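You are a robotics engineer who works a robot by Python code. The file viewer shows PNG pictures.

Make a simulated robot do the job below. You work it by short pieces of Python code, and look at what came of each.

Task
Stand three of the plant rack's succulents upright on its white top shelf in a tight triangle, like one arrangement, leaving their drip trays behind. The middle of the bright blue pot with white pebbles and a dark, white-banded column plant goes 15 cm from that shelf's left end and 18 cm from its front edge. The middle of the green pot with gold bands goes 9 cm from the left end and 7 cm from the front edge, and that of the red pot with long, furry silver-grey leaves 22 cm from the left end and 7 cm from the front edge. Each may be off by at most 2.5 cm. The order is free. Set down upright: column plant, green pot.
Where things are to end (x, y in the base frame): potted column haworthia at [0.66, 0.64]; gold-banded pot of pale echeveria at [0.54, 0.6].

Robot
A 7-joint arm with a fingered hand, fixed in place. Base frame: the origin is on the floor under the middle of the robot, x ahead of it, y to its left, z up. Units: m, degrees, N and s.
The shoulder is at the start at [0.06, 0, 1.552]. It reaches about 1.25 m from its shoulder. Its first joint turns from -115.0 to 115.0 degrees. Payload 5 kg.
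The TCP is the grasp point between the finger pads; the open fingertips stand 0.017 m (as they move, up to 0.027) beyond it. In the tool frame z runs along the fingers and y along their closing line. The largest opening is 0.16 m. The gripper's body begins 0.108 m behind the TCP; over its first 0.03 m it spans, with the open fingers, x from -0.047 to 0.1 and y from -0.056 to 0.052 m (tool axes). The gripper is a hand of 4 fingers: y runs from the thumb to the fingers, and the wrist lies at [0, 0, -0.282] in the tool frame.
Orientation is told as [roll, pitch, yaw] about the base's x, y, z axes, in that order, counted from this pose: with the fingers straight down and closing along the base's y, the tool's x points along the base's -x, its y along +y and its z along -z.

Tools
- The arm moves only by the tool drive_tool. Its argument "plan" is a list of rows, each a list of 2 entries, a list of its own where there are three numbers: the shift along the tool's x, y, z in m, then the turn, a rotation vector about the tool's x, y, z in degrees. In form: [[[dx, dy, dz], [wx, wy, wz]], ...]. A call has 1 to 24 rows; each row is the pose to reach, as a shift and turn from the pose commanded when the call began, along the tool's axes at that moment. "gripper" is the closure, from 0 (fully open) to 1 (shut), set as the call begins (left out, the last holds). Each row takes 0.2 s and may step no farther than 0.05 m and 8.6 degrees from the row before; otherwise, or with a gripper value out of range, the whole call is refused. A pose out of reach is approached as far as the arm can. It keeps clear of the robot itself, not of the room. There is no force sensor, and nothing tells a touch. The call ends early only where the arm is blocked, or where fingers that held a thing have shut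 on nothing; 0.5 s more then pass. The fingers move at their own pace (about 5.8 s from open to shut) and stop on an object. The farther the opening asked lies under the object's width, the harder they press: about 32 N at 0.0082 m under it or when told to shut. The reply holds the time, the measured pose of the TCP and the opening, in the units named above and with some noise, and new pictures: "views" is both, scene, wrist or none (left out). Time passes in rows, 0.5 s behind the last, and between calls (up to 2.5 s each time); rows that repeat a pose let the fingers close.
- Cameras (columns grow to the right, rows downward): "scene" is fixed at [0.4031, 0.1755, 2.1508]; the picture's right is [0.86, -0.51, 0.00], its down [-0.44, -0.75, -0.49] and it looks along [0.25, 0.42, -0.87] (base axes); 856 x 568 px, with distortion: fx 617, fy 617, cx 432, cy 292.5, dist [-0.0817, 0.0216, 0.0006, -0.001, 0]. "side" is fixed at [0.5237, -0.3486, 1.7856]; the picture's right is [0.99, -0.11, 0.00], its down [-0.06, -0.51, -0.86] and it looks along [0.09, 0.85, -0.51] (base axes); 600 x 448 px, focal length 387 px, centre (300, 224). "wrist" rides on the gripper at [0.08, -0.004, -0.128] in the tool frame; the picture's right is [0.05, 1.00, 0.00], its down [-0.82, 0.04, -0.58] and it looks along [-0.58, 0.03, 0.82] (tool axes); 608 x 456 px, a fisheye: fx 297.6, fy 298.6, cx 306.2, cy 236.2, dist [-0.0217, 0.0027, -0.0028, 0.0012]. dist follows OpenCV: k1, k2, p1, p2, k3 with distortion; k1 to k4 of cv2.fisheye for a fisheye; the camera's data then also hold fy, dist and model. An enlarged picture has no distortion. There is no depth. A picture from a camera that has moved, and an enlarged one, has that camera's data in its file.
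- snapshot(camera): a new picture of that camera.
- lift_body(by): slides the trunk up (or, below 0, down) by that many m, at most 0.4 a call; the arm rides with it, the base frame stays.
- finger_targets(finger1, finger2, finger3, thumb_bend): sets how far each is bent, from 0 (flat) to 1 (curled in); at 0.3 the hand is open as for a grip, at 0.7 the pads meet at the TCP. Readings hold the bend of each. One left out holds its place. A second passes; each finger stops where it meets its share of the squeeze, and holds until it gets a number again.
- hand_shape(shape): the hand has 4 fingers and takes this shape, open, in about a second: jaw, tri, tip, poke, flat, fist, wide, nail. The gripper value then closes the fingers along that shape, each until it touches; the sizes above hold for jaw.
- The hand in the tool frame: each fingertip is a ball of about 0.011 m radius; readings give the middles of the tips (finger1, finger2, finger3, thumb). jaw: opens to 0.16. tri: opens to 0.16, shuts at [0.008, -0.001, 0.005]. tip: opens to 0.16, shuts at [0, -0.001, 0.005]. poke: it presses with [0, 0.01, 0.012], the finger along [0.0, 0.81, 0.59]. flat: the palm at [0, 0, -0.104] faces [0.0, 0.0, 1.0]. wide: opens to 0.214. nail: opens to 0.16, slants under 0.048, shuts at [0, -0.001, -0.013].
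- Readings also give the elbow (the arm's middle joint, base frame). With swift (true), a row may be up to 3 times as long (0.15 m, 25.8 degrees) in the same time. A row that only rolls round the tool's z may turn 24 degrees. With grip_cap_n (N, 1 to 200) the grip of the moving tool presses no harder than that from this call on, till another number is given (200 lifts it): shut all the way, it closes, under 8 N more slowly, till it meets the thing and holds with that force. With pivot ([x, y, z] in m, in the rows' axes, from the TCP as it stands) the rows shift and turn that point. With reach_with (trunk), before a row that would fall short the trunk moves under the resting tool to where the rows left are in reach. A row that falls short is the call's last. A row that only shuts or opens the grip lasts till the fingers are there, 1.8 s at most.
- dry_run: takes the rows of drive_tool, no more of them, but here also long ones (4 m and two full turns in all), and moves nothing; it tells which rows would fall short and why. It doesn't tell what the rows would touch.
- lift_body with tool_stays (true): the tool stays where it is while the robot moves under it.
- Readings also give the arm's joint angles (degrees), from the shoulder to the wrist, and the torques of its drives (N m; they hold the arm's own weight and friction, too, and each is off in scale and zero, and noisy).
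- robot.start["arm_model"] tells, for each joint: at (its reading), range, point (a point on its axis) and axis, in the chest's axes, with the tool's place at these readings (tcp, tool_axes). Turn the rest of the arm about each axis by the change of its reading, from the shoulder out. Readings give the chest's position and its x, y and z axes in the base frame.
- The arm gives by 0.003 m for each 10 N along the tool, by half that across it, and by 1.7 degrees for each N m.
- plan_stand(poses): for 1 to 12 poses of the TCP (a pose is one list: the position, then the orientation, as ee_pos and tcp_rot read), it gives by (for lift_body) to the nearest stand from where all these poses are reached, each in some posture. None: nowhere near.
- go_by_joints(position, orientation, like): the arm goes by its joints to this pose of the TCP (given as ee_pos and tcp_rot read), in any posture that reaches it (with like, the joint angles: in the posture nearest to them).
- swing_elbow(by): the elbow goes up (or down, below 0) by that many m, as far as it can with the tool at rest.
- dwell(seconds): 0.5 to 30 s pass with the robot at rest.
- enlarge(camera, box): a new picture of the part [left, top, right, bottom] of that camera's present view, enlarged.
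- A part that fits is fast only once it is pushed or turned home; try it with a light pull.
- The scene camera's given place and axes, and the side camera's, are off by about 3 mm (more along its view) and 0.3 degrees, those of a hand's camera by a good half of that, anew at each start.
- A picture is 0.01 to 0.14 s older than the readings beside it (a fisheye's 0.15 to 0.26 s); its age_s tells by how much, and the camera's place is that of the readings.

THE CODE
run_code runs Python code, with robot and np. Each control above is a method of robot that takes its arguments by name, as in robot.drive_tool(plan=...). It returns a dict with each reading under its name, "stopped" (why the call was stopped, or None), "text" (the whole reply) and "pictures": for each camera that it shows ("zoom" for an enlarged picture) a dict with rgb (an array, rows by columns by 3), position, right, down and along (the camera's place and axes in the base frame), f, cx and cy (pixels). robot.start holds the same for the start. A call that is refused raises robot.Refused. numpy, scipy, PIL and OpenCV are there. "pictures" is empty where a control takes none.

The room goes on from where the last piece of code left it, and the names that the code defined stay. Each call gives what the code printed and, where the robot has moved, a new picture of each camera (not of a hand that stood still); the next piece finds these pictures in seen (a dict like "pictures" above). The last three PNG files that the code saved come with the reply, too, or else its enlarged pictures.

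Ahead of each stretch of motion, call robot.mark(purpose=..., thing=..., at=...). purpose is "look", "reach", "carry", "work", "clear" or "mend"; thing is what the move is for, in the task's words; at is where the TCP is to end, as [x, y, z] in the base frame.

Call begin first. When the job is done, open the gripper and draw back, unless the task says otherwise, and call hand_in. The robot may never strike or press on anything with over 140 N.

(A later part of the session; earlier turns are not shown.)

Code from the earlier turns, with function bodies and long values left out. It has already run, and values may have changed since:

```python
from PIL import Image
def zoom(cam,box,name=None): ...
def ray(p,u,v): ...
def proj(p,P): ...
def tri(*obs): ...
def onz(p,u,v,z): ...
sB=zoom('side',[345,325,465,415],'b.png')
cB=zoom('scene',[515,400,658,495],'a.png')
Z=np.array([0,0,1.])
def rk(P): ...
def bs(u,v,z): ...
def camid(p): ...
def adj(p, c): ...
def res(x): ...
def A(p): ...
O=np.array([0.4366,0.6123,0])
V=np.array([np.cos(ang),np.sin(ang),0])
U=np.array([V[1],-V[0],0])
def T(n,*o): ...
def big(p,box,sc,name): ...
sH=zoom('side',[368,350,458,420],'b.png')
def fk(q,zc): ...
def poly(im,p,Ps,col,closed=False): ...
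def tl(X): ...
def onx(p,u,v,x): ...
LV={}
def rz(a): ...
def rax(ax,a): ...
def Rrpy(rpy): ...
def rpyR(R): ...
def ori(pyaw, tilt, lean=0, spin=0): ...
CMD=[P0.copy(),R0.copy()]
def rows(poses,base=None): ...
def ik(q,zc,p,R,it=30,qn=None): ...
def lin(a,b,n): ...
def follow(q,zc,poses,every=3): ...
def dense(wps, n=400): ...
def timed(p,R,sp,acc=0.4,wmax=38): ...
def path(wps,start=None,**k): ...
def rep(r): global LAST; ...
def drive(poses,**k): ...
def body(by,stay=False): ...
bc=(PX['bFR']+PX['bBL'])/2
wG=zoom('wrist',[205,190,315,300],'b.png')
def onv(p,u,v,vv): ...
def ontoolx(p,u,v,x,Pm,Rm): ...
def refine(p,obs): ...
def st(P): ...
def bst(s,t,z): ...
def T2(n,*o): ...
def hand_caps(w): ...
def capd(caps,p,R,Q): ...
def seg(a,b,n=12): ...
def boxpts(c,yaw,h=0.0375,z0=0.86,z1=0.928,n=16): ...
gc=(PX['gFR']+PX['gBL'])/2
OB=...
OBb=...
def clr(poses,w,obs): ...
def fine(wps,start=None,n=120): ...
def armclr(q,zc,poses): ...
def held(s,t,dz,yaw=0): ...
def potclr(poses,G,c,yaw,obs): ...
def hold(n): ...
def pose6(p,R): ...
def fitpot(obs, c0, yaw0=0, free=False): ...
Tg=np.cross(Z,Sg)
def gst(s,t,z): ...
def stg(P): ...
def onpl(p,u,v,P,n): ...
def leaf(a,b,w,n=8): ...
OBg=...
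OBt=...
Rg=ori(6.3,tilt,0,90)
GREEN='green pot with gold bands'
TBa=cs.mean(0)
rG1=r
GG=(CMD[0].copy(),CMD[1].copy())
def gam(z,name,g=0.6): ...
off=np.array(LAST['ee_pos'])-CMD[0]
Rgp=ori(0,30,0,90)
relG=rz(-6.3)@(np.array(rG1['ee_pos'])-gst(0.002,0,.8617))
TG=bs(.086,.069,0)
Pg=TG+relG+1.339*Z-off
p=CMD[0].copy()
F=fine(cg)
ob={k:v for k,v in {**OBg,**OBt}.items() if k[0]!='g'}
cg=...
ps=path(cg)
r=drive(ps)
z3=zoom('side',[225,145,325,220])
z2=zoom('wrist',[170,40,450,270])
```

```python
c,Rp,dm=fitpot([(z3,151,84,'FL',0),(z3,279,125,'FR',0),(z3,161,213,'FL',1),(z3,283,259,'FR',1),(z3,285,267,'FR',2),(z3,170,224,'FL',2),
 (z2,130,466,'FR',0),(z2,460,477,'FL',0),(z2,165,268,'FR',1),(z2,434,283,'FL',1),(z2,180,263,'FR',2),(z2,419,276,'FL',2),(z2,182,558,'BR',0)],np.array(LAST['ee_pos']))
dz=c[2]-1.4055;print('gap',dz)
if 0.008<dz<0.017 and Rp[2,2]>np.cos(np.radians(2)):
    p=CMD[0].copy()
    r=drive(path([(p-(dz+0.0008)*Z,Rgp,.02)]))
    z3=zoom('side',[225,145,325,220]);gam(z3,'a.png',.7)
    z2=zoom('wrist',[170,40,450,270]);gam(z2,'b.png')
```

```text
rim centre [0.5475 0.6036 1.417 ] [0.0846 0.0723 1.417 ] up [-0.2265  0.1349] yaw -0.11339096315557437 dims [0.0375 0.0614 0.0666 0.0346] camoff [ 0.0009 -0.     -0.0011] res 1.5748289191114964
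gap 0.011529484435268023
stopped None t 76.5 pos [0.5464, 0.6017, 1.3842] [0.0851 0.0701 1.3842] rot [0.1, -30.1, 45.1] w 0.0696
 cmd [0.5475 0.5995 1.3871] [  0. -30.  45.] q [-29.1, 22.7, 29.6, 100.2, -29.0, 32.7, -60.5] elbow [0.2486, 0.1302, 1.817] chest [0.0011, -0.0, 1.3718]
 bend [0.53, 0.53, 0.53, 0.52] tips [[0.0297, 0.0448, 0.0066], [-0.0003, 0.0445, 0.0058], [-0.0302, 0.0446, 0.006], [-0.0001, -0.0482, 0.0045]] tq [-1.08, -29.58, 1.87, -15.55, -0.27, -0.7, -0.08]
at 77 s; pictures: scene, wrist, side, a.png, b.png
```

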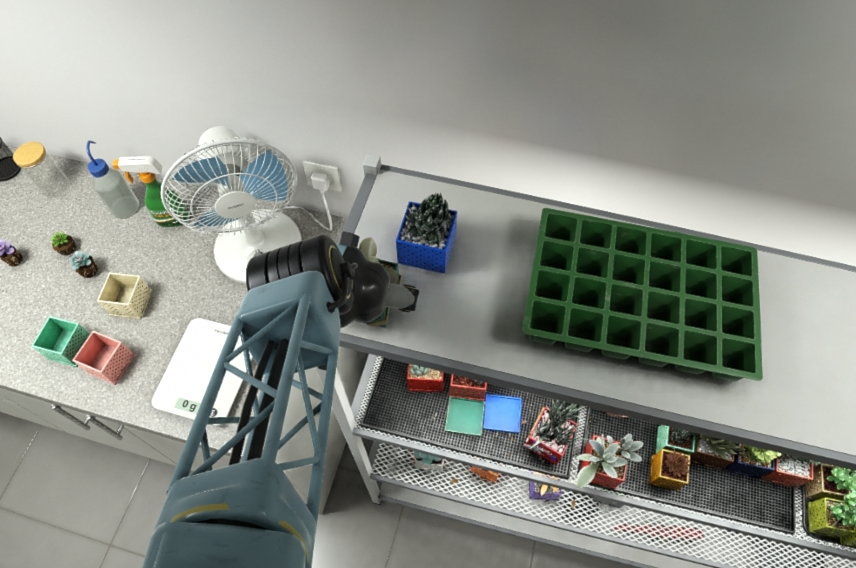

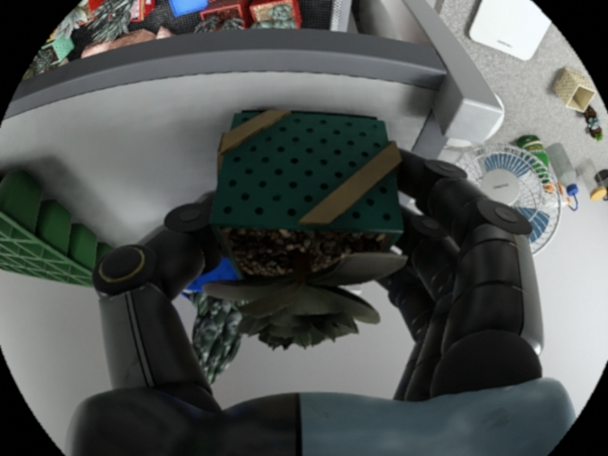

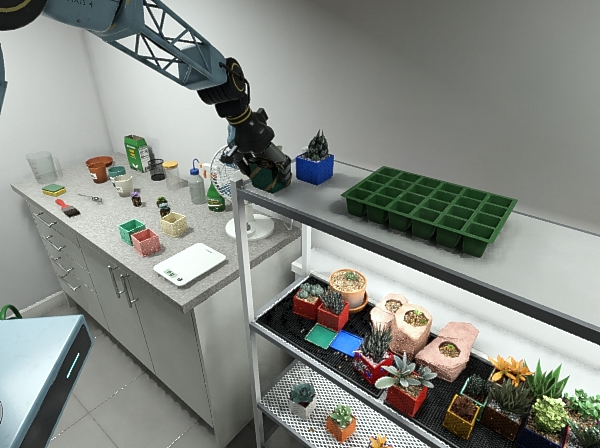

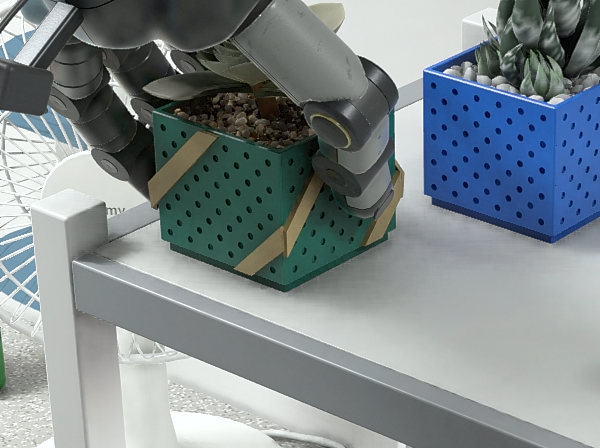

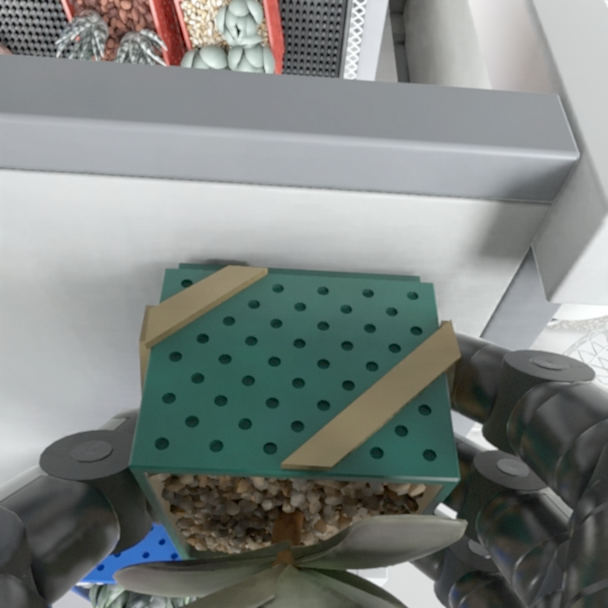

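```python
TGa=np.array([0.5473,0.6021,1.4055])
rc,Rr,_=fitpot([(sH,317,322,'FR',0),(sH,294,421,'FR',1),(sH,129,313,'FL',1),(sH,379,295,'BR',1),(cB,649,480,'FR',0),(cB,465,208,'BL',0),
 (wG,198,479,'FR',0),(wG,410,220,'BL',0),(wG,103,183,'FL',1),(wG,297,150,'BL',1),(wG,96,390,'FR',1)],bs(.551,.056,.929))
ry=float(np.degrees(np.arctan2(Rr[:,0]@V,Rr[:,0]@U)))
cG=refine(wG,[(rc+Rr@[.0373,-.0373,0],(198,479)),(rc+Rr@[-.0373,.0373,0],(410,220)),(rc+Rr@[-.0373,-.0373,-.0617],(103,183))]);wG2_=adj(A(wG),cG)
def T3(n,*o):
    X,r=tri(*[(p if p is wG2_ else A(p),u,v) for p,u,v in o]);print(n,rk(X),r);return X
LV['front']=T3('front',(sB,312,306),(cB,602,461),(wG2_,258,488))
LV['b']=T3('b',(sB,441,308),(cB,752,360),(wG2_,353,535))
LV['a']=T3('a',(sB,460,246),(cB,759,260),(wG2_,444,516))
LV['c']=T3('c',(sB,413,207),(cB,683,203))
LV['c2']=T3('c2',(sB,428,222),(cB,683,203))
LV['c3']=T3('c3',(cB,683,203),(wG2_,475,478))
LV['BL']=T3('BL',(sB,243,151),(cB,434,240),(wG2_,457,261))
LV['bk2']=T3('bk2',(cB,545,213),(wG2_,449,316))
LV['bk3']=T3('bk3',(cB,493,219),(wG2_,421,259))
stem=bs(.535,.045,.945);stem2=bs(.572,.074,.952)
RL=np.vstack([leaf(LV['bigB'],LV['big'],.03),leaf(stem,LV['left'],.014),leaf(stem,LV['BL'],.02),leaf(stem,LV['back'],.012),leaf(stem,LV['BR'],.022),leaf(stem,LV['right'],.02),leaf(stem,LV['front'],.02),leaf(stem,LV['bk2'],.015),
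 leaf(stem2,LV['a'],.02),leaf(stem2,LV['b'],.018),leaf(stem2,LV['c'],.016),leaf(stem2,LV['c3'],.016),leaf(stem2,LV['d'],.012)])
def hand_caps(w):
    f=lambda a,b,c: np.interp(w,[0.070,0.104,0.16],[a,b,c])
    caps=[]
    for x in(.03,0,-.03):
        J=[np.array(k) for k in([x,.043,-.104],[x,f(.066,.0747,.0695),-.056],[x,f(.059,.077,.084),-.015],[x,w/2+.0105,.006])]
        caps+=[(J[0],J[1],.0135),(J[1],J[2],.013),(J[2],J[3],.0115)]
    J=[np.array(k) for k in([0,-.038,-.104],[0,-f(.0704,.076,.068),-.057],[0,-f(.055,.069,.086),-.018],[0,-w/2-.013,.004])]
    caps+=[(J[0],J[1],.016),(J[1],J[2],.014),(J[2],J[3],.012)]
    for y in(-.028,0,.026): caps.append((np.array([-.027,y,-.133]),np.array([.022,y,-.133]),.029))
    caps.append((np.array([.05,0,-.133]),np.array([.088,0,-.133]),.02))
    caps.append((np.array([0,0,-.17]),np.array([0,0,-.282]),.045))
    return caps
OBr=dict(red=boxpts(rc,ry),rleaf=RL,usa=OB['usa'],usaleaf=np.vstack([seg(bs(.502,.07,.967),bs(.46,.07,.95)),seg(bs(.475,.09,1.0),bs(.45,.075,.95)),seg(bs(.48,.12,1.01),bs(.44,.1,.95)),seg(bs(.45,.1,1.035),bs(.44,.1,.95))]),
  yellow=boxpts(bs(.692,.075,0),0,.032,z1=.94),stone=np.vstack([seg(bs(.51,.165,.895),bs(.635,.165,.895),30),seg(bs(.5,.16,.87),bs(.5,.16,.96))]),rail=OBg['rail'])
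gp=np.vstack([OBg[k] for k in('gleaf','gl2','gros')])
OBt.update(blue=boxpts(TBa,0,z0=1.339,z1=1.406),bplant=(OBb['bplant']-bc)@rz(-7.3).T+TBa,green=boxpts(TGa,0,.04,z0=1.339,z1=1.406),gplant=(gp-gc)@rz(-6.3).T+TGa)
TR=bs(.217,.066,0);rc0=np.array([rc[0],rc[1],0])
qn=np.array([-15,50,10,60,0,60,0.])
for spin in (0,180):
 for lean in (10,20,30,40):
  for tilt in (0,6):
    Rr_=ori(ry,tilt,lean,spin);tipz=min(.912,0.921-0.03*np.sin(np.radians(lean))-.048*np.sin(np.radians(tilt))*(spin==0))
    Gr=(rc0+tipz*Z-0.006*Rr_[:,2],Rr_)
    a=clr([Gr],.072,OBr);b=clr(lin((Gr[0]-.12*Rr_[:,2],Rr_),Gr,25),.104,OBr)
    Pp=(TR+rz(-ry)@(Gr[0]-rc0)+(1.339-.8617)*Z,rz(-ry)@Rr_)
    c1=clr([Pp],.072,OBt);c2=clr([Pp],.095,OBt)
    print(spin,lean,tilt,'leaf',a['rleaf'],b['rleaf'],'usa',b['usaleaf'],'yel',b['yellow'],'stone',b['stone'],'| blue',c1['blue'],c2['blue'],'seed',c2['seed'],'gpl',c2['gplant'],'top',c2['top'], [armclr(qn,zc,[Gr]*3)[:2] for zc in(1.372,)] if spin==0 else '')
```

```text
rim centre [0.8665 0.2628 0.9289] [0.5511 0.0569 0.9289] up [-0.4881 -0.6044] yaw -2.3982223708447132 dims [0.0372 0.0618 0.0665 0.0345] camoff [ 0.001  -0.0008 -0.0008] res 2.5419311758869867
refine [-0.0004  0.0004  0.0006 -0.0002  0.0001 -0.0045] 1.5780019153846183
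front [0.5621 0.0097 0.9699] [0.0011, 0.001, 0.0001]
b [0.6094 0.059  0.9569] [0.0004, 0.0006, 0.0004]
a [0.6052 0.0878 0.9702] [0.0005, 0.0004, 0.0009]
c [0.5778 0.1009 0.967 ] [0.0019, 0.0019]
c2 [0.5833 0.1081 0.9518] [0.0002, 0.0002]
c3 [0.5798 0.0923 0.9812] [0.0062, 0.0062]
BL [0.497  0.0633 0.9835] [0.0004, 0.0004, 0.0006]
bk2 [0.5368 0.0909 0.9566] [0.0001, 0.0001]
bk3 [0.5226 0.0895 0.9423] [0.0003, 0.0003]
0 10 0 leaf 0.0052 0.0052 usa 0.0431 yel 0.0592 stone 0.025 | blue 0.0088 0.0004 seed 0.0593 gpl 0.0651 top 0.0336 [(np.float64(0.0026), array([ -9.,  75.,  13.,  56.,  -5.,  54., -27.]))]
0 10 6 leaf 0.006 0.0056 usa 0.0423 yel 0.0597 stone 0.027 | blue 0.0136 0.0051 seed 0.0607 gpl 0.063 top 0.0327 [(np.float64(0.0184), array([ -6.,  73.,  15.,  63.,  -4.,  45., -29.]))]
0 20 0 leaf 0.0064 0.0062 usa 0.0512 yel 0.0487 stone 0.0283 | blue 0.0122 0.0043 seed 0.0542 gpl 0.0648 top 0.0273 [(np.float64(0.0234), array([ -5.,  80.,  18.,  47.,  -1.,  64., -32.]))]
0 20 6 leaf 0.0002 0.0002 usa 0.0469 yel 0.0485 stone 0.031 | blue 0.0153 0.0069 seed 0.0548 gpl 0.0638 top 0.0276 [(np.float64(0.0392), array([ -2.,  78.,  20.,  55.,   0.,  55., -36.]))]
0 30 0 leaf 0.006 0.008 usa 0.0558 yel 0.0322 stone 0.0227 | blue 0.0148 0.0069 seed 0.0438 gpl 0.0665 top 0.018 [(np.float64(0.0564), array([ -4.,  88.,  21.,  34.,   3.,  76., -36.]))]
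0 30 6 leaf 0.0006 0.0021 usa 0.052 yel 0.0324 stone 0.0247 | blue 0.0178 0.0093 seed 0.0449 gpl 0.0652 top 0.0191 [(np.float64(0.0675), array([ -0.,  85.,  24.,  44.,   4.,  67., -40.]))]
0 40 0 leaf 0.0049 0.0069 usa 0.0602 yel 0.0136 stone 0.0199 | blue 0.0184 0.0102 seed 0.0292 gpl 0.0689 top 0.0093 [(np.float64(0.0988), array([ -4.,  96.,  25.,  20.,   6.,  89., -38.]))]
0 40 6 leaf -0.0018 0.0004 usa 0.0569 yel 0.0139 stone 0.0205 | blue 0.0212 0.0123 seed 0.03 gpl 0.0674 top 0.0104 [(np.float64(0.1077), array([ -1.,  95.,  27.,  25.,   7.,  83., -43.]))]
180 10 0 leaf -0.0083 -0.009 usa 0.0605 yel 0.0736 stone 0.0352 | blue 0.0305 0.0264 seed 0.0711 gpl 0.073 top 0.0336 
180 10 6 leaf -0.0093 -0.0074 usa 0.0636 yel 0.073 stone 0.0388 | blue 0.0332 0.0266 seed 0.0712 gpl 0.0753 top 0.0277 
180 20 0 leaf -0.006 -0.0041 usa 0.0704 yel 0.0518 stone 0.0347 | blue 0.0331 0.0266 seed 0.0728 gpl 0.0728 top 0.0273 
180 20 6 leaf -0.0033 -0.0016 usa 0.0692 yel 0.0507 stone 0.0381 | blue 0.0335 0.0269 seed 0.073 gpl 0.0751 top 0.0214 
180 30 0 leaf -0.0034 -0.0003 usa 0.074 yel 0.0231 stone 0.0331 | blue 0.0335 0.0271 seed 0.0521 gpl 0.0743 top 0.018 
180 30 6 leaf 0.002 0.0033 usa 0.0749 yel 0.022 stone 0.036 | blue 0.0336 0.0272 seed 0.0505 gpl 0.077 top 0.0121 
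180 40 0 leaf 0.001 0.0023 usa 0.0775 yel -0.0062 stone 0.0321 | blue 0.0336 0.0272 seed 0.0227 gpl 0.0764 top 0.0093 
180 40 6 leaf -0.0034 -0.0016 usa 0.08 yel -0.0084 stone 0.0343 | blue 0.034 0.0275 seed 0.0209 gpl 0.0793 top 0.0034
at 77 s; pictures: none, as the robot has not moved
```

```python
LN=27
Rr_=ori(ry,0,LN);Gr=(rc0+0.001*V+.906*Z-0.006*Rr_[:,2],Rr_);print(rk(Gr[0]))
p=CMD[0].copy()
upG=[(p-0.05*Rgp[:,2]+0.004*V,Rgp,.12),(p-0.125*Rgp[:,2]+.004*V,Rgp,.2)]
print(clr(fine(upG),.104,OBt))
toR=[(bs(.20,-.09,1.47),ori(0,27,6,65),.23),(bs(.38,-.14,1.35),ori(-1,24,16,28),.23),(bs(.54,-.115,1.17),ori(ry,27,25,4),.23),(bs(.612,-.01,1.035),ori(ry,28,LN),.2)]
inR=[(bs(.597,.043,.992),ori(ry,16,LN),.12),(bs(.574,.056,.95),ori(ry,4,LN),.09),(Gr[0],Rr_,.05)]
F1=fine(toR,upG[-1]);F2=fine(inR,toR[-1])
print(len(path(toR,upG[-1])),clr(F1,.104,{**OBt,**OBr}));print(clr(F2,.104,OBr))
q=follow(LAST['joint angles'],1.372,fine(upG),120);q=follow(q,1.372,F1,12);q1=q.copy();q=follow(q,1.372,F2,30)
print(armclr(q1,1.372,F2))
for j3 in(-10,0,15):
    qq=q1.copy();qq[0]-=(qq[2]-j3)*.6;qq[2]=j3;print(armclr(qq,1.372,F2))
```

```text
[0.5538 0.0577 0.9113]
{'post': 0.0119, 'blue': 0.061, 'bplant': 0.0754, 'top': 0.0165, 'seed': 0.1433, 'green': 0.009, 'gplant': 0.0102}
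22 {'post': 0.1053, 'blue': 0.145, 'bplant': 0.1419, 'top': 0.0545, 'seed': 0.1078, 'green': 0.0726, 'gplant': 0.0561, 'red': 0.101, 'rleaf': 0.0787, 'usa': 0.1746, 'usaleaf': 0.1247, 'yellow': 0.0982, 'stone': 0.1714, 'rail': 0.0506}
{'red': 0.0144, 'rleaf': 0.0046, 'usa': 0.0359, 'usaleaf': 0.0544, 'yellow': 0.0369, 'stone': 0.0226, 'rail': 0.0387}
[0.0875 0.0109 1.4954] [-22.  12.  35. 100. -18.  42. -69.] wrist [ 0.087 -0.13   1.739] slope 20 0.0000
[ 0.136  -0.0425  1.4887] [-14.   5.  35. 108.  -3.  40. -75.] wrist [ 0.149 -0.177  1.736] slope 22 0.0000
[ 0.1907 -0.0854  1.473 ] [ -8.   1.  31. 113.  12.  40. -82.] wrist [ 0.218 -0.214  1.722] slope 24 0.0000
[ 0.248  -0.1102  1.4482] [ -4.   1.  27. 116.  21.  42. -84.] wrist [ 0.289 -0.232  1.699] slope 27 0.0000
[ 0.3076 -0.1297  1.4085] [  1.   5.  23. 118.  27.  43. -84.] wrist [ 0.364 -0.245  1.659] slope 32 0.0000
[ 0.3665 -0.1396  1.3613] [  5.  11.  20. 117.  31.  44. -84.] wrist [ 0.439 -0.251  1.61 ] slope 37 0.0000
[ 0.4242 -0.1381  1.3093] [  8.  19.  18. 114.  35.  44. -84.] wrist [ 0.512 -0.251  1.552] slope 42 0.0000
[ 0.4816 -0.1302  1.2471] [ 11.  29.  16. 110.  38.  45. -83.] wrist [ 0.584 -0.247  1.482] slope 47 0.0000
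[ 0.5332 -0.1173  1.1801] [ 12.  39.  15. 103.  39.  45. -83.] wrist [ 0.646 -0.238  1.408] slope 50 0.0000
[ 0.5759 -0.0809  1.1103] [ 11.  50.  14.  93.  39.  47. -82.] wrist [ 0.695 -0.203  1.334] slope 50 0.0000
[ 0.612 -0.01   1.035] [  7.  63.  12.  76.  37.  50. -78.] wrist [ 0.735 -0.133  1.257] slope 47 0.0000
[0.605  0.0263 1.0117] [  1.  67.   7.  66.  34.  55. -67.] wrist [ 0.729 -0.071  1.245] slope 43 0.0000
[0.5935 0.0467 0.9845] [ -5.  73.   3.  56.  31.  62. -57.] wrist [ 0.719 -0.018  1.228] slope 38 0.0000
[0.5758 0.0557 0.9533] [ -9.  79.  -1.  45.  27.  71. -47.] wrist [0.703 0.03  1.203] slope 34 0.0000
[0.5538 0.0577 0.9113] [-11.  84.  -2.  39.  26.  74. -43.] wrist [0.682 0.052 1.162] slope 33 0.0000
(np.float64(0.0149), array([-11.,  84.,  -2.,  39.,  26.,  74., -43.]), np.float64(2.921486367226604e-06))
(np.float64(0.0128), array([-14.,  85., -11.,  39.,  35.,  75., -46.]), np.float64(2.73823850083976e-06))
(np.float64(0.0137), array([-13.,  85.,  -7.,  39.,  31.,  75., -44.]), np.float64(2.8171927729781002e-06))
(np.float64(0.0153), array([-11.,  84.,  -1.,  39.,  25.,  74., -43.]), np.float64(2.9511790436336523e-06))
at 77 s; pictures: none, as the robot has not moved
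```

```python
for cand in [
 [(bs(.612,.038,.985),ori(ry,20,LN+2),.12),(bs(.580,.055,.943),ori(ry,7,LN+1),.09)],
 [(bs(.615,.042,.975),ori(ry,18,LN+2),.12),(bs(.582,.056,.937),ori(ry,6,LN+2),.09)],
 [(bs(.608,.040,.985),ori(ry,22,LN+3),.12),(bs(.578,.057,.940),ori(ry,8,LN+2),.09)]]:
    F2=fine(cand+[(Gr[0],Rr_,.05)],(bs(.618,-.012,1.03),ori(ry,28,LN+1)))
    print(clr(F2,.104,OBr),armclr(q1,1.372,F2)[0])
```

```text
{'red': 0.0143, 'rleaf': 0.0064, 'usa': 0.0359, 'usaleaf': 0.057, 'yellow': 0.0289, 'stone': 0.0226, 'rail': 0.0611} 0.0314
{'red': 0.0142, 'rleaf': 0.0027, 'usa': 0.0359, 'usaleaf': 0.0598, 'yellow': 0.0202, 'stone': 0.0226, 'rail': 0.0638} 0.0367
{'red': 0.0131, 'rleaf': 0.0075, 'usa': 0.0359, 'usaleaf': 0.0572, 'yellow': 0.0331, 'stone': 0.0226, 'rail': 0.0685} 0.0361
at 77 s; pictures: none, as the robot has not moved
```

```python
RED='red pot with long furry silver-grey leaves'
inR=cand+[(Gr[0],Rr_,.05)]
toR[-1]=(bs(.618,-.012,1.03),ori(ry,28,LN+1),.2)
robot.mark(purpose='clear',thing=GREEN,at=[float(x) for x in upG[-1][0]])
r=drive(hold(1),gripper=0.34)
if r['gripper_width']>0.098:
    r=drive(path(upG))
    ps=path(toR);d=robot.dry_run(plan=rows(ps));print(len(ps),d['text'])
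    if r['stopped'] is None and 'every row is in reach' in d['text']:
        robot.mark(purpose='reach',thing=RED,at=[float(x) for x in Gr[0]])
        r=drive(ps)
z3=zoom('scene',[300,180,510,340],'a.png')
z2=zoom('wrist',[170,60,450,300],'b.png')
```

```text
stopped None t 78.9 pos [0.5456, 0.6024, 1.383] [0.0841 0.0701 1.383 ] rot [0.1, -30.0, 45.3] w 0.1025
 cmd [0.5475 0.5995 1.3871] [  0. -30.  45.] q [-29.2, 22.7, 29.6, 100.2, -29.1, 32.6, -60.4] elbow [0.2499, 0.131, 1.817] chest [0.0011, 0.0001, 1.3717]
 bend [0.44, 0.44, 0.44, 0.45] tips [[0.0294, 0.063, 0.0075], [0.0008, 0.0635, 0.0063], [-0.0305, 0.0639, 0.0073], [0.0003, -0.0653, 0.0049]] tq [-0.86, -29.89, 0.85, -15.43, -0.42, -0.73, -0.08]
stopped None t 80.9 pos [0.5047, 0.5607, 1.4918] [0.0846 0.0117 1.4918] rot [0.0, -30.1, 45.2] w 0.1029
 cmd [0.5061 0.5581 1.4954] [  0. -30.  45.] q [-22.4, 11.8, 35.5, 100.5, -18.2, 41.2, -69.1] elbow [0.1779, 0.0757, 1.8528] chest [0.0012, 0.0001, 1.3717]
 bend [0.44, 0.44, 0.44, 0.45] tips [[0.0294, 0.063, 0.0075], [0.0008, 0.0635, 0.0063], [-0.0305, 0.0639, 0.0073], [0.0003, -0.0653, 0.0049]] tq [-1.11, -22.44, -0.92, -16.18, -0.3, -0.65, -0.09]
22 every row is in reach
fingertips at the last pose, as now bent (base frame): [[0.882, 0.226, 1.063], [0.904, 0.211, 1.052], [0.927, 0.196, 1.039], [0.821, 0.133, 0.993]]
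stopped None t 85.9 pos [0.8629, 0.1675, 1.0261] [ 0.616  -0.0131  1.0261] rot [31.1, 24.5, -33.3] w 0.1029
 cmd [0.8651 0.1668 1.03  ] [ 31.1  24.5 -33.4] q [8.2, 63.9, 12.9, 74.7, 36.3, 50.6, -77.5] elbow [0.5219, -0.0561, 1.5528] chest [-0.0004, 0.0006, 1.3708]
 bend [0.44, 0.44, 0.44, 0.45] tips [[0.0294, 0.063, 0.0075], [0.0008, 0.0635, 0.0063], [-0.0305, 0.0639, 0.0073], [0.0003, -0.0653, 0.0049]] tq [-0.48, -46.38, 2.14, -11.37, 0.81, 0.9, -0.11]
at 87 s; pictures: scene, wrist, side, a.png, b.png
```

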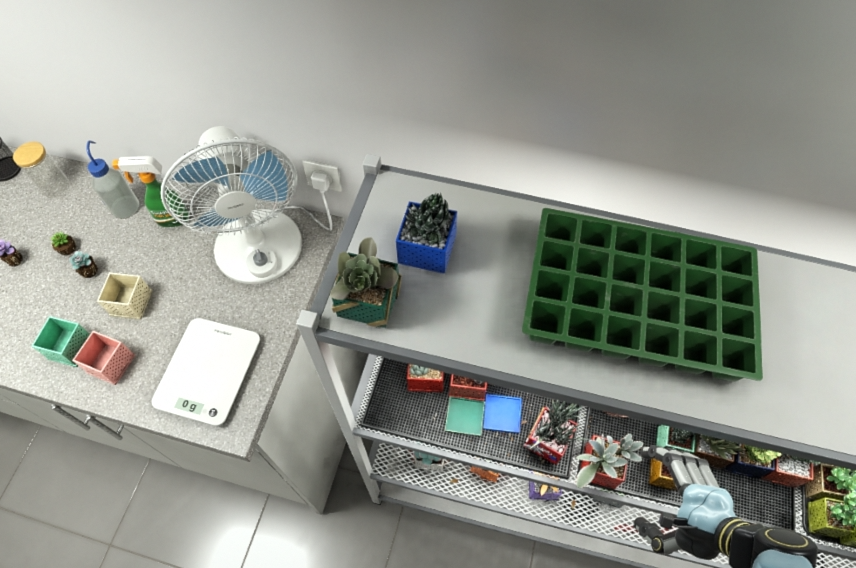

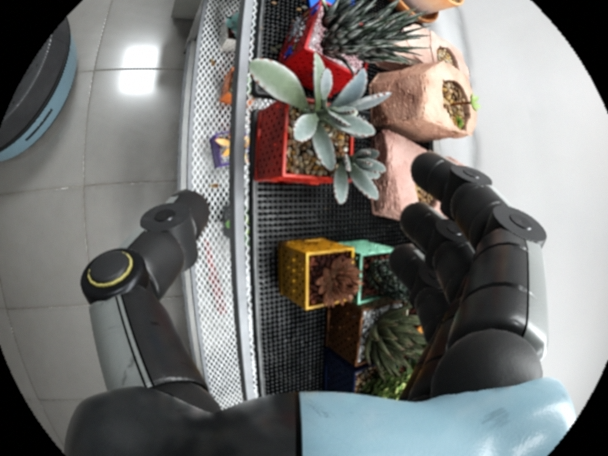

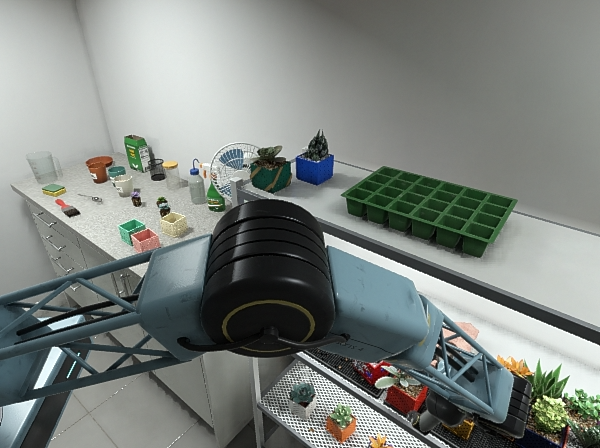

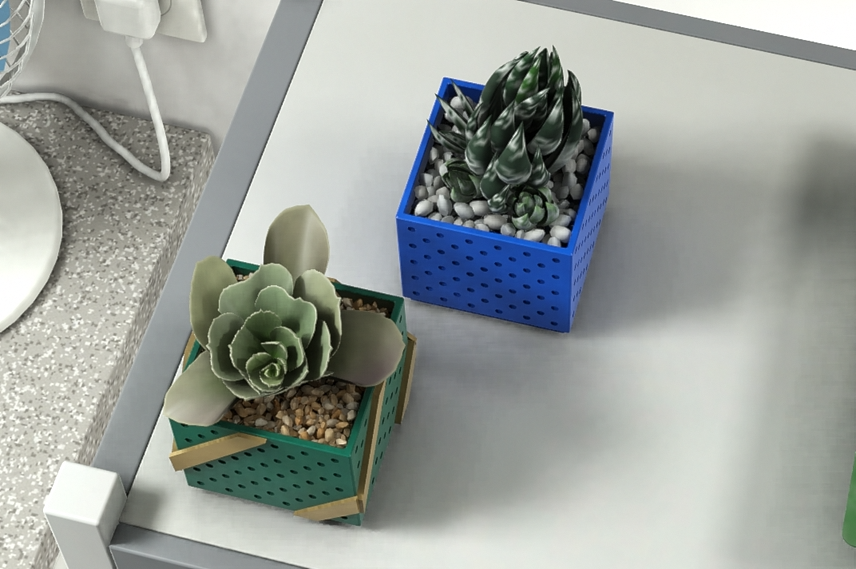

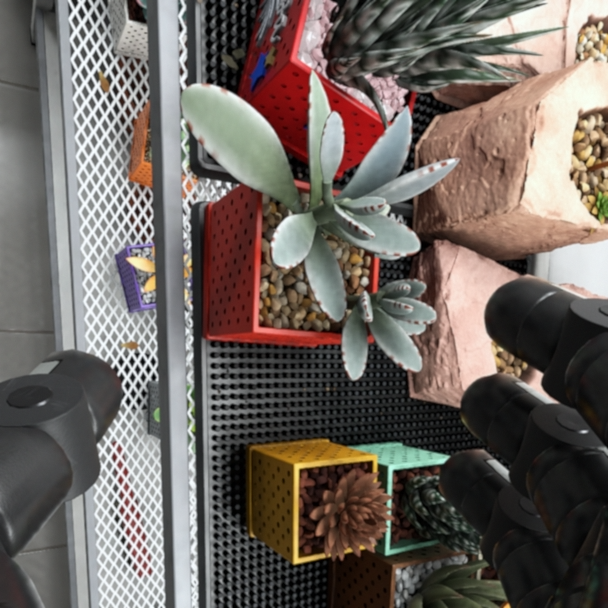

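```python
cs=np.array([onz(A(z3),*uv,1.4055) for uv in[(354,456),(228,259)]]);print('green',cs.mean(0),rk(cs.mean(0)));TGa=cs.mean(0)
print('red FR',proj(A(z2),rc+Rr@[.0373,-.0373,0]),'seen 254,333')
Lc=T('c',(sB,413,207),(cB,683,203),(z2,435,312))
Lc2=T('c',(cB,683,203),(z2,435,312))
Lc3=T('c',(cB,683,203),(z2,427,287))
T('a',(sB,460,246),(cB,759,260),(z2,420,370))
OBr['rleaf']=np.vstack([RL,leaf(stem2,Lc,.016),leaf(stem2,Lc2,.016)])
off=np.array(LAST['ee_pos'])-CMD[0];print(off)
F2=fine(inR,(np.array(LAST['ee_pos']),CMD[1]));c=clr(F2,.103,OBr);m=armclr(LAST['joint angles'],1.371,F2);print(c,m,clr([Gr],.07,OBr))
```

```text
green [0.5473 0.6007 1.4055] [0.0865 0.0701 1.4055]
red FR [[249.4336 330.5016]] seen 254,333
c [0.9159 0.275  0.9682] [0.5774 0.1004 0.9682] [0.002, 0.002, 0.0008]
c [0.9163 0.275  0.9694] [0.5777 0.1007 0.9694] [0.0012, 0.0012]
c [0.9072 0.2751 0.9755] [0.5712 0.0943 0.9755] [0.0071, 0.0071]
a [0.9264 0.2466 0.9721] [0.605  0.0877 0.9721] [0.0008, 0.0005, 0.001]
[-0.0022  0.0007 -0.0039]
{'red': 0.0126, 'rleaf': 0.0072, 'usa': 0.0357, 'usaleaf': 0.0569, 'yellow': 0.0328, 'stone': 0.0231, 'rail': 0.0682} (np.float64(0.0364), array([-11.,  84.,  -2.,  39.,  25.,  74., -43.]), np.float64(5.961734996959462e-09)) {'red': -0.0025, 'rleaf': 0.0049, 'usa': 0.0344, 'usaleaf': 0.0515, 'yellow': 0.0363, 'stone': 0.0393, 'rail': 0.1061}
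at 87 s; pictures: none, as the robot has not moved
```

```python
off=np.array([-0.0015,0.0012,-0.003])
r=drive(path([(p-off,R,s) for p,R,s in inR]))
print(rk(Gr[0]))
z3=zoom('scene',[550,410,700,510]);gam(z3,'a.png',.7)
z2=zoom('wrist',[150,60,500,340]);gam(z2,'b.png')
```

```text
stopped None t 92.0 pos [0.8682, 0.2643, 0.9105] [0.5513 0.0591 0.9105] rot [-0.1, 26.9, -47.5] w 0.1029
 cmd [0.8706 0.2603 0.9143] [ -0.   27.  -47.4] q [-11.3, 84.3, -1.7, 38.9, 25.5, 73.5, -42.5] elbow [0.5528, 0.0953, 1.379] chest [0.0015, 0.0005, 1.3715]
 bend [0.44, 0.44, 0.44, 0.45] tips [[0.0294, 0.063, 0.0075], [0.0008, 0.0635, 0.0063], [-0.0305, 0.0639, 0.0073], [0.0003, -0.0653, 0.0049]] tq [-0.66, -50.7, -2.26, -14.05, 0.55, 0.85, -0.18]
[0.5538 0.0577 0.9113]
at 93 s; pictures: scene, wrist, side, a.png, b.png
```

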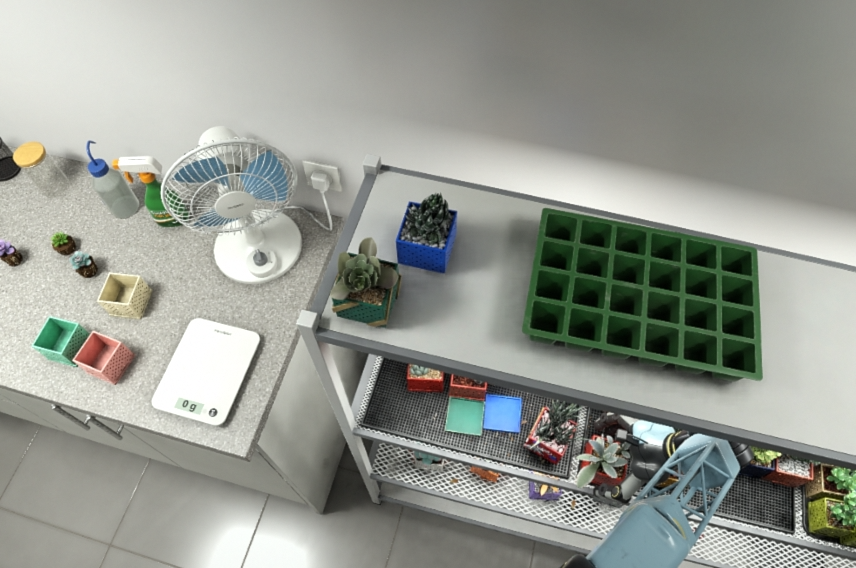

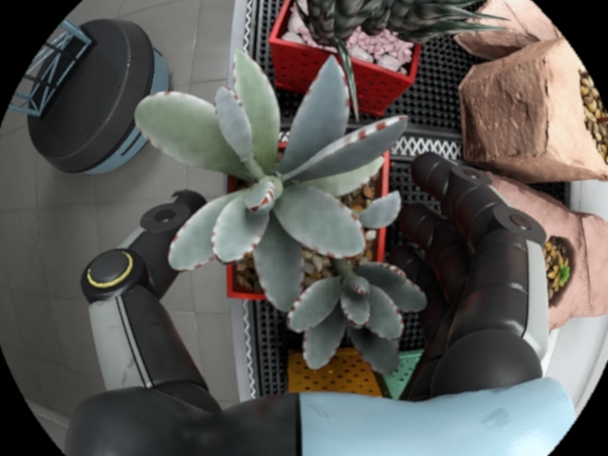

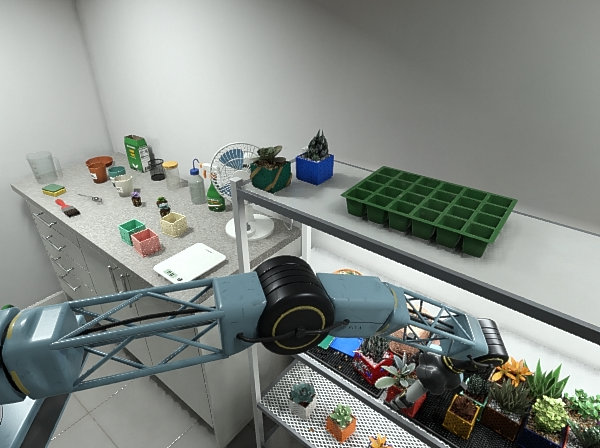

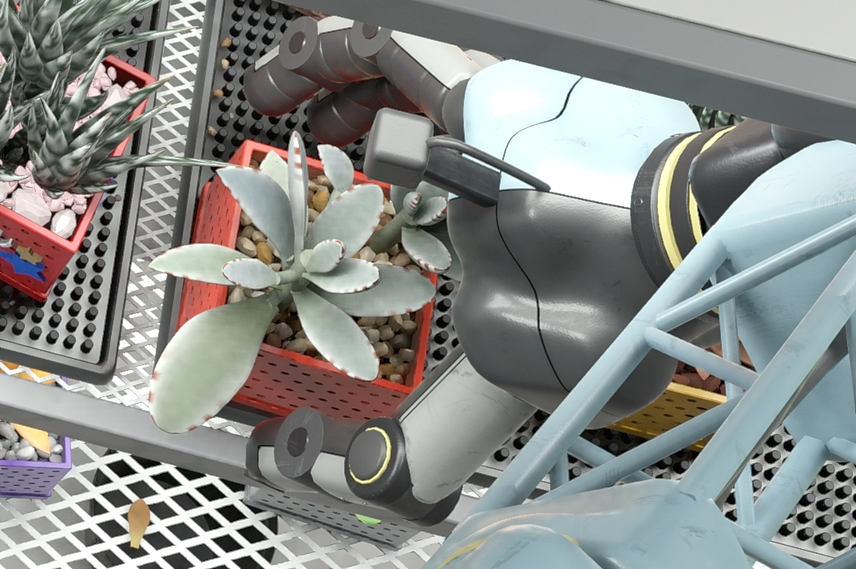

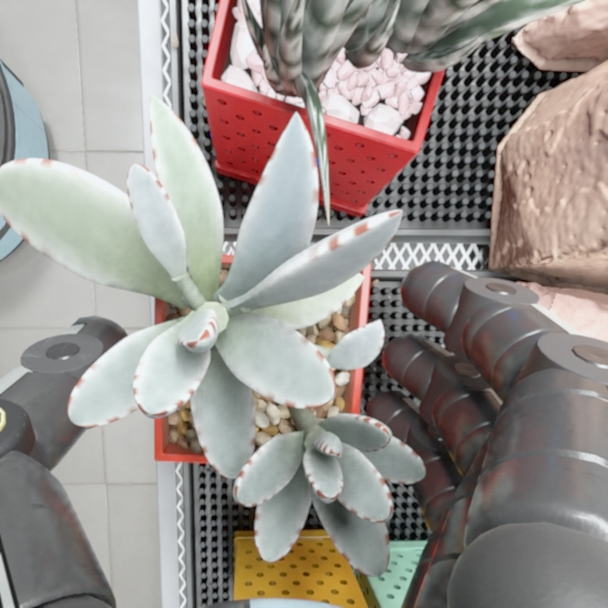

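```python
wR0=z2
r=drive(hold(1),gripper=1.0,grip_cap_n=18)
rR1=r;GR=(np.array(r['ee_pos']),CMD[1].copy())
wR1=zoom('wrist',[150,60,500,340])
if 0.062<r['gripper_width']<0.078:
    robot.mark(purpose='carry',thing=RED,at=[0.638,0.504,1.388])
    p=CMD[0].copy()
    r=drive(path([(p+0.007*Z,Rr_,.03),(p+0.017*Z+0.002*U,Rr_,.035)]))
z3=zoom('side',[362,350,462,425]);gam(z3,'a.png',.7)
z2=zoom('wrist',[150,60,500,340]);gam(z2,'b.png')
z4=zoom('scene',[550,410,700,510]);gam(z4,'c.png',.7)
```

```text
stopped None t 97.6 pos [0.8683, 0.2644, 0.9104] [0.5513 0.0593 0.9104] rot [0.0, 26.9, -47.5] w 0.0697
 cmd [0.8706 0.2603 0.9143] [ -0.   27.  -47.4] q [-11.3, 84.3, -1.7, 39.0, 25.5, 73.4, -42.6] elbow [0.5533, 0.0982, 1.3777] chest [0.0016, 0.0006, 1.3715]
 bend [0.53, 0.53, 0.53, 0.52] tips [[0.0301, 0.0439, 0.0062], [-0.0001, 0.0444, 0.0059], [-0.0293, 0.0446, 0.0057], [0.0006, -0.0486, 0.0041]] tq [-0.54, -51.5, -2.42, -13.58, 0.43, 1.0, -0.12]
stopped None t 99.0 pos [0.869, 0.2618, 0.9276] [0.5536 0.0579 0.9276] rot [0.0, 26.9, -47.5] w 0.0696
 cmd [0.872  0.2589 0.9313] [  0.   27.  -47.4] q [-11.1, 82.6, -1.6, 40.3, 25.3, 73.8, -42.5] elbow [0.5492, 0.0975, 1.3945] chest [0.0018, 0.0007, 1.3715]
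 bend [0.53, 0.53, 0.53, 0.52] tips [[0.0301, 0.0439, 0.0062], [-0.0001, 0.0438, 0.0064], [-0.0299, 0.0441, 0.0054], [-0.0002, -0.0485, 0.004]] tq [-0.95, -52.8, -2.09, -15.31, 0.77, 1.25, -0.06]
at 100 s; pictures: scene, wrist, side, a.png, b.png, c.png
```

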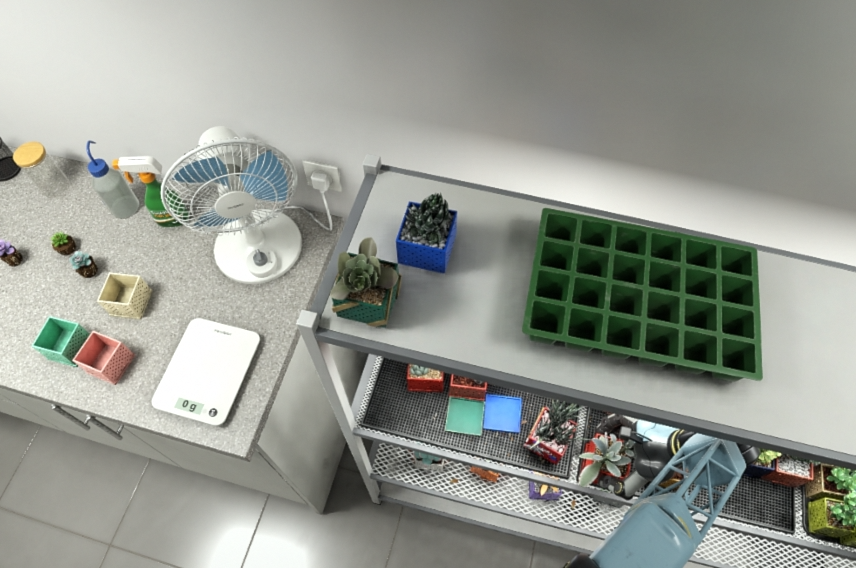

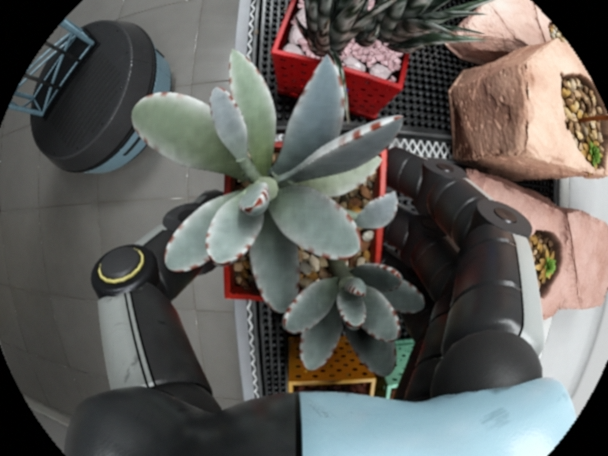

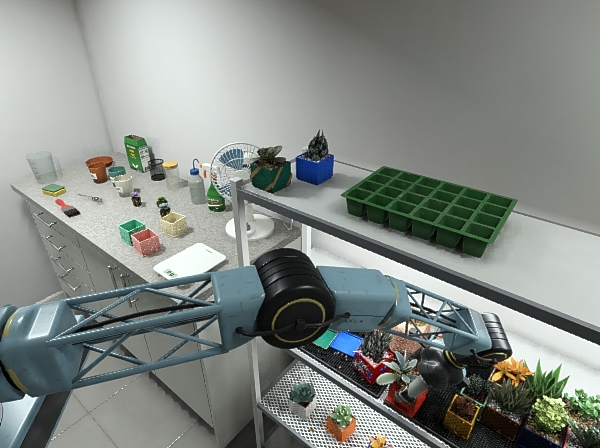

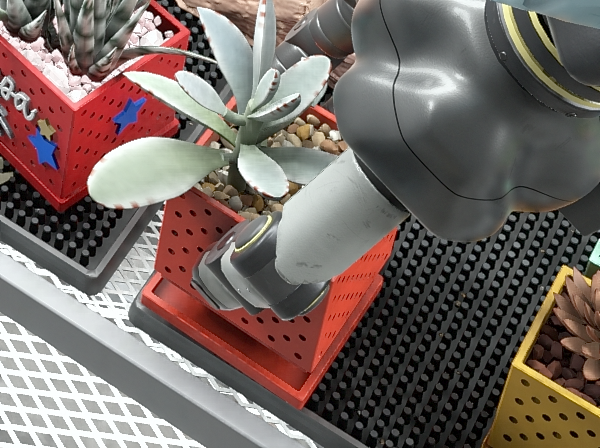

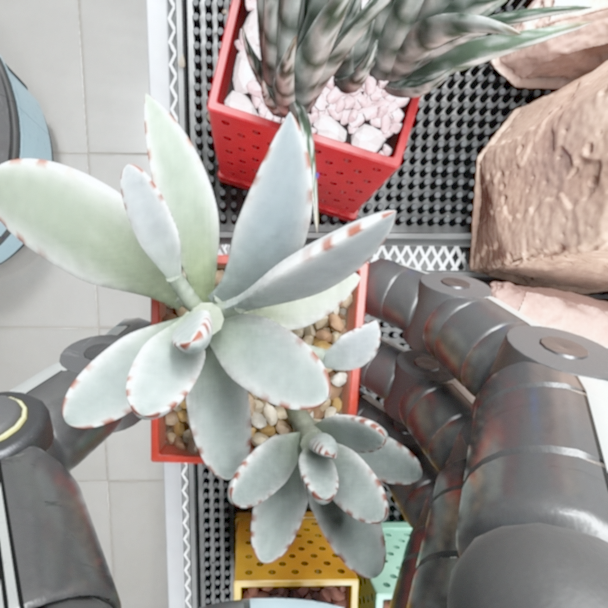

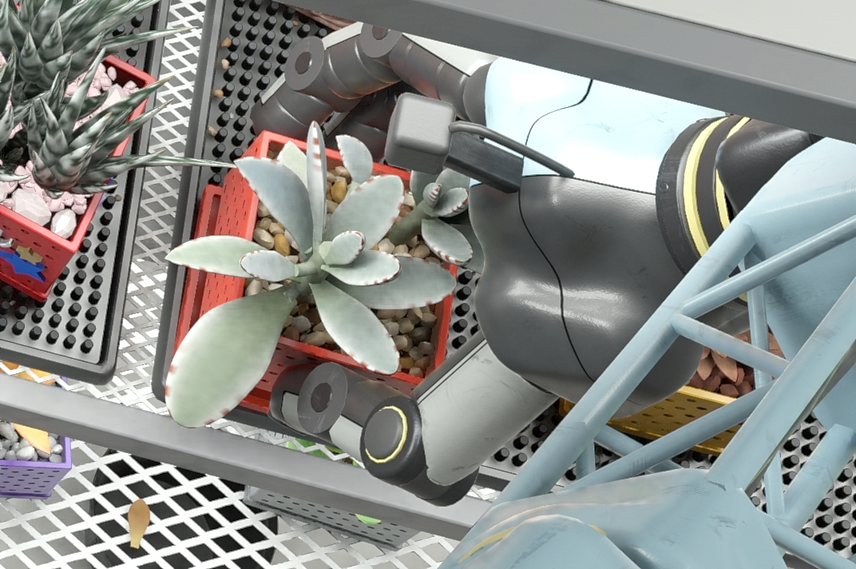

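```python
wR2=z2
off=np.array([-0.0015,0.003,-0.003])
Rrp=ori(0,0,LN)
relR=rz(-ry)@(GR[0]-(rc0-0.0008*V+.8620*Z));print(rk(O+relR))
TR=bs(.216,.067,0)
Pr=TR+relR+1.339*Z-off;print(Pr,rk(Pr))
p=CMD[0].copy()
cr=[(p-0.04*V+0.008*Z+.003*U,Rr_,.11),(bs(.545,-.085,.99),Rr_,.21),(bs(.43,-.14,1.19),ori(ry/2,0,LN),.23),(bs(.28,-.125,1.39),Rrp,.23),(bs(.228,-.03,1.44),Rrp,.21),(Pr+0.04*Z-.015*V,Rrp,.12),(Pr+0.016*Z-.002*V,Rrp,.08)]
OBt.update(green=boxpts(TGa,0,.04,z0=1.339,z1=1.406),gplant=(gp-gc)@rz(-6.3).T+TGa)
F=[(a+off,b) for a,b in fine(cr)];ps=path(cr);print(len(ps))
ob={k:v for k,v in {**OBr,**OBt}.items() if k not in('red','rleaf')}
print(clr(F,.07,ob));print(potclr(F,GR,rc,ry,ob))
from scipy.spatial import cKDTree
Ll=(OBr['rleaf']-GR[0])@GR[1]
allL=np.vstack([Ll@R.T+a for a,R in F])
print('leaves',{k:round(float(cKDTree(v).query(allL)[0].min()),4) for k,v in ob.items()})
print(armclr(LAST['joint angles'],1.372,F))
q=follow(LAST['joint angles'],1.372,F,12)
```

```text
[0.     0.0032 0.0484]
[0.6405 0.5062 1.3904] [0.2192 0.0691 1.3904]
25
{'usa': 0.0358, 'usaleaf': 0.0235, 'yellow': 0.0423, 'stone': 0.0426, 'rail': 0.049, 'post': 0.1772, 'blue': 0.0177, 'bplant': 0.0312, 'top': 0.0339, 'seed': 0.0563, 'green': 0.0489, 'gplant': 0.0437}
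{'usa': 0.0403, 'usaleaf': 0.0251, 'yellow': 0.0636, 'stone': 0.067, 'rail': 0.0175, 'post': 0.1545, 'blue': 0.041, 'bplant': 0.0542, 'top': 0.017, 'seed': 0.0588, 'green': 0.0519, 'gplant': 0.0438}
leaves {'usa': 0.057, 'usaleaf': 0.0266, 'yellow': 0.0584, 'stone': 0.0809, 'rail': 0.0936, 'post': 0.1573, 'blue': 0.0648, 'bplant': 0.0732, 'top': 0.0936, 'seed': 0.0738, 'green': 0.0519, 'gplant': 0.038}
(np.float64(0.0239), array([-29.,  37.,   5.,  70.,  24.,  80., -17.]), np.float64(1.6060994338592e-08))
[ 0.5549 -0.0226  0.9499] [ -8.  71.  -1.  63.  26.  65. -50.] wrist [ 0.683 -0.028  1.201] slope 44 0.0000
[ 0.5387 -0.0893  0.9951] [ -6.  61.  -1.  79.  26.  59. -54.] wrist [ 0.666 -0.095  1.246] slope 51 0.0000
[ 0.5033 -0.1187  1.0637] [ -7.  52.  -1.  90.  26.  58. -55.] wrist [ 0.631 -0.123  1.315] slope 51 0.0000
[ 0.4538 -0.1362  1.1451] [ -9.  42.  -0.  98.  26.  60. -52.] wrist [ 0.582 -0.139  1.396] slope 49 0.0000
[ 0.4042 -0.1386  1.2209] [-12.  33.  -0. 102.  26.  63. -48.] wrist [ 0.532 -0.141  1.472] slope 45 0.0000
[ 0.349  -0.1352  1.2982] [-15.  26.   1. 103.  25.  67. -42.] wrist [ 0.477 -0.136  1.549] slope 39 0.0000
[ 0.2953 -0.1279  1.3661] [-19.  20.   2. 102.  25.  71. -35.] wrist [ 0.423 -0.128  1.617] slope 32 0.0000
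[ 0.2488 -0.0932  1.4169] [-23.  19.   4.  96.  25.  75. -27.] wrist [ 0.377 -0.093  1.668] slope 26 0.0000
[ 0.2212 -0.0052  1.4363] [-27.  27.   5.  82.  24.  79. -20.] wrist [ 0.349 -0.005  1.687] slope 19 0.0000
[0.216  0.0682 1.4034] [-29.  37.   5.  70.  24.  80. -17.] wrist [0.344 0.068 1.654] slope 17 0.0000
at 100 s; pictures: none, as the robot has not moved
```

```python
cr=[(p-0.04*V+0.004*Z+.003*U,Rr_,.13),(bs(.55,-.06,.955),Rr_,.22),(bs(.52,-.12,1.04),Rr_,.23),(bs(.42,-.135,1.21),ori(ry/2,0,LN),.23),(bs(.29,-.12,1.39),Rrp,.23),(bs(.232,-.03,1.44),Rrp,.22),(Pr+0.04*Z-.018*V,Rrp,.14),(Pr+0.02*Z-.002*V,Rrp,.1)]
F=[(a+off,b) for a,b in fine(cr)];ps=path(cr);c=clr(F,.07,ob);c2=potclr(F,GR,rc,ry,ob);m=armclr(LAST['joint angles'],1.372,F)
print(len(ps),c,c2,m)
if len(ps)<=24 and min(c.values())>.012 and min(c2.values())>.012 and m[0]>.024:
    r=drive(ps)
    z3=zoom('side',[265,150,375,232]);gam(z3,'a.png',.7)
    z2=zoom('wrist',[150,60,500,340]);gam(z2,'b.png')
    z4=zoom('scene',[370,220,580,360]);gam(z4,'c.png',.7)
```

```text
24 {'usa': 0.0358, 'usaleaf': 0.0254, 'yellow': 0.0415, 'stone': 0.0426, 'rail': 0.0511, 'post': 0.1782, 'blue': 0.0197, 'bplant': 0.0325, 'top': 0.0379, 'seed': 0.0581, 'green': 0.0494, 'gplant': 0.0436} {'usa': 0.0403, 'usaleaf': 0.0261, 'yellow': 0.0636, 'stone': 0.067, 'rail': 0.0214, 'post': 0.1545, 'blue': 0.041, 'bplant': 0.0542, 'top': 0.021, 'seed': 0.0578, 'green': 0.0519, 'gplant': 0.0438} (np.float64(0.0239), array([-29.,  37.,   5.,  70.,  24.,  80., -17.]), np.float64(1.5956461660925987e-08))
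at 100 s; pictures: none, as the robot has not moved
```

```python
prof=[float(armclr(LAST['joint angles'],1.372,[f])[0]) for f in F[:30:3]];print(prof)
if min(prof)>0.02:
    r=drive(ps)
    z3=zoom('side',[265,150,375,232]);gam(z3,'a.png',.7)
    z2=zoom('wrist',[150,60,500,340]);gam(z2,'b.png')
    z4=zoom('scene',[370,220,580,360]);gam(z4,'c.png',.7)
```

```text
[0.0239, 0.0279, 0.0343, 0.0431, 0.0533, 0.063, 0.0701, 0.0749, 0.0774, 0.0783]
stopped None t 107.6 pos [0.639, 0.5064, 1.4062] [0.218  0.0682 1.4062] rot [0.1, 27.0, -45.1] w 0.0696
 cmd [0.6391 0.5048 1.4104] [  0.  27. -45.] q [-29.4, 36.7, 4.1, 69.8, 24.3, 80.4, -17.7] elbow [0.3476, 0.1658, 1.7487] chest [0.0009, -0.0004, 1.3725]
 bend [0.53, 0.53, 0.53, 0.52] tips [[0.0301, 0.0439, 0.0062], [-0.0001, 0.0438, 0.0064], [-0.0299, 0.0441, 0.0054], [-0.0002, -0.0485, 0.004]] tq [-0.46, -41.87, -1.14, -16.64, 1.16, 0.57, -0.13]
at 109 s; pictures: scene, wrist, side, a.png, b.png, c.png
```

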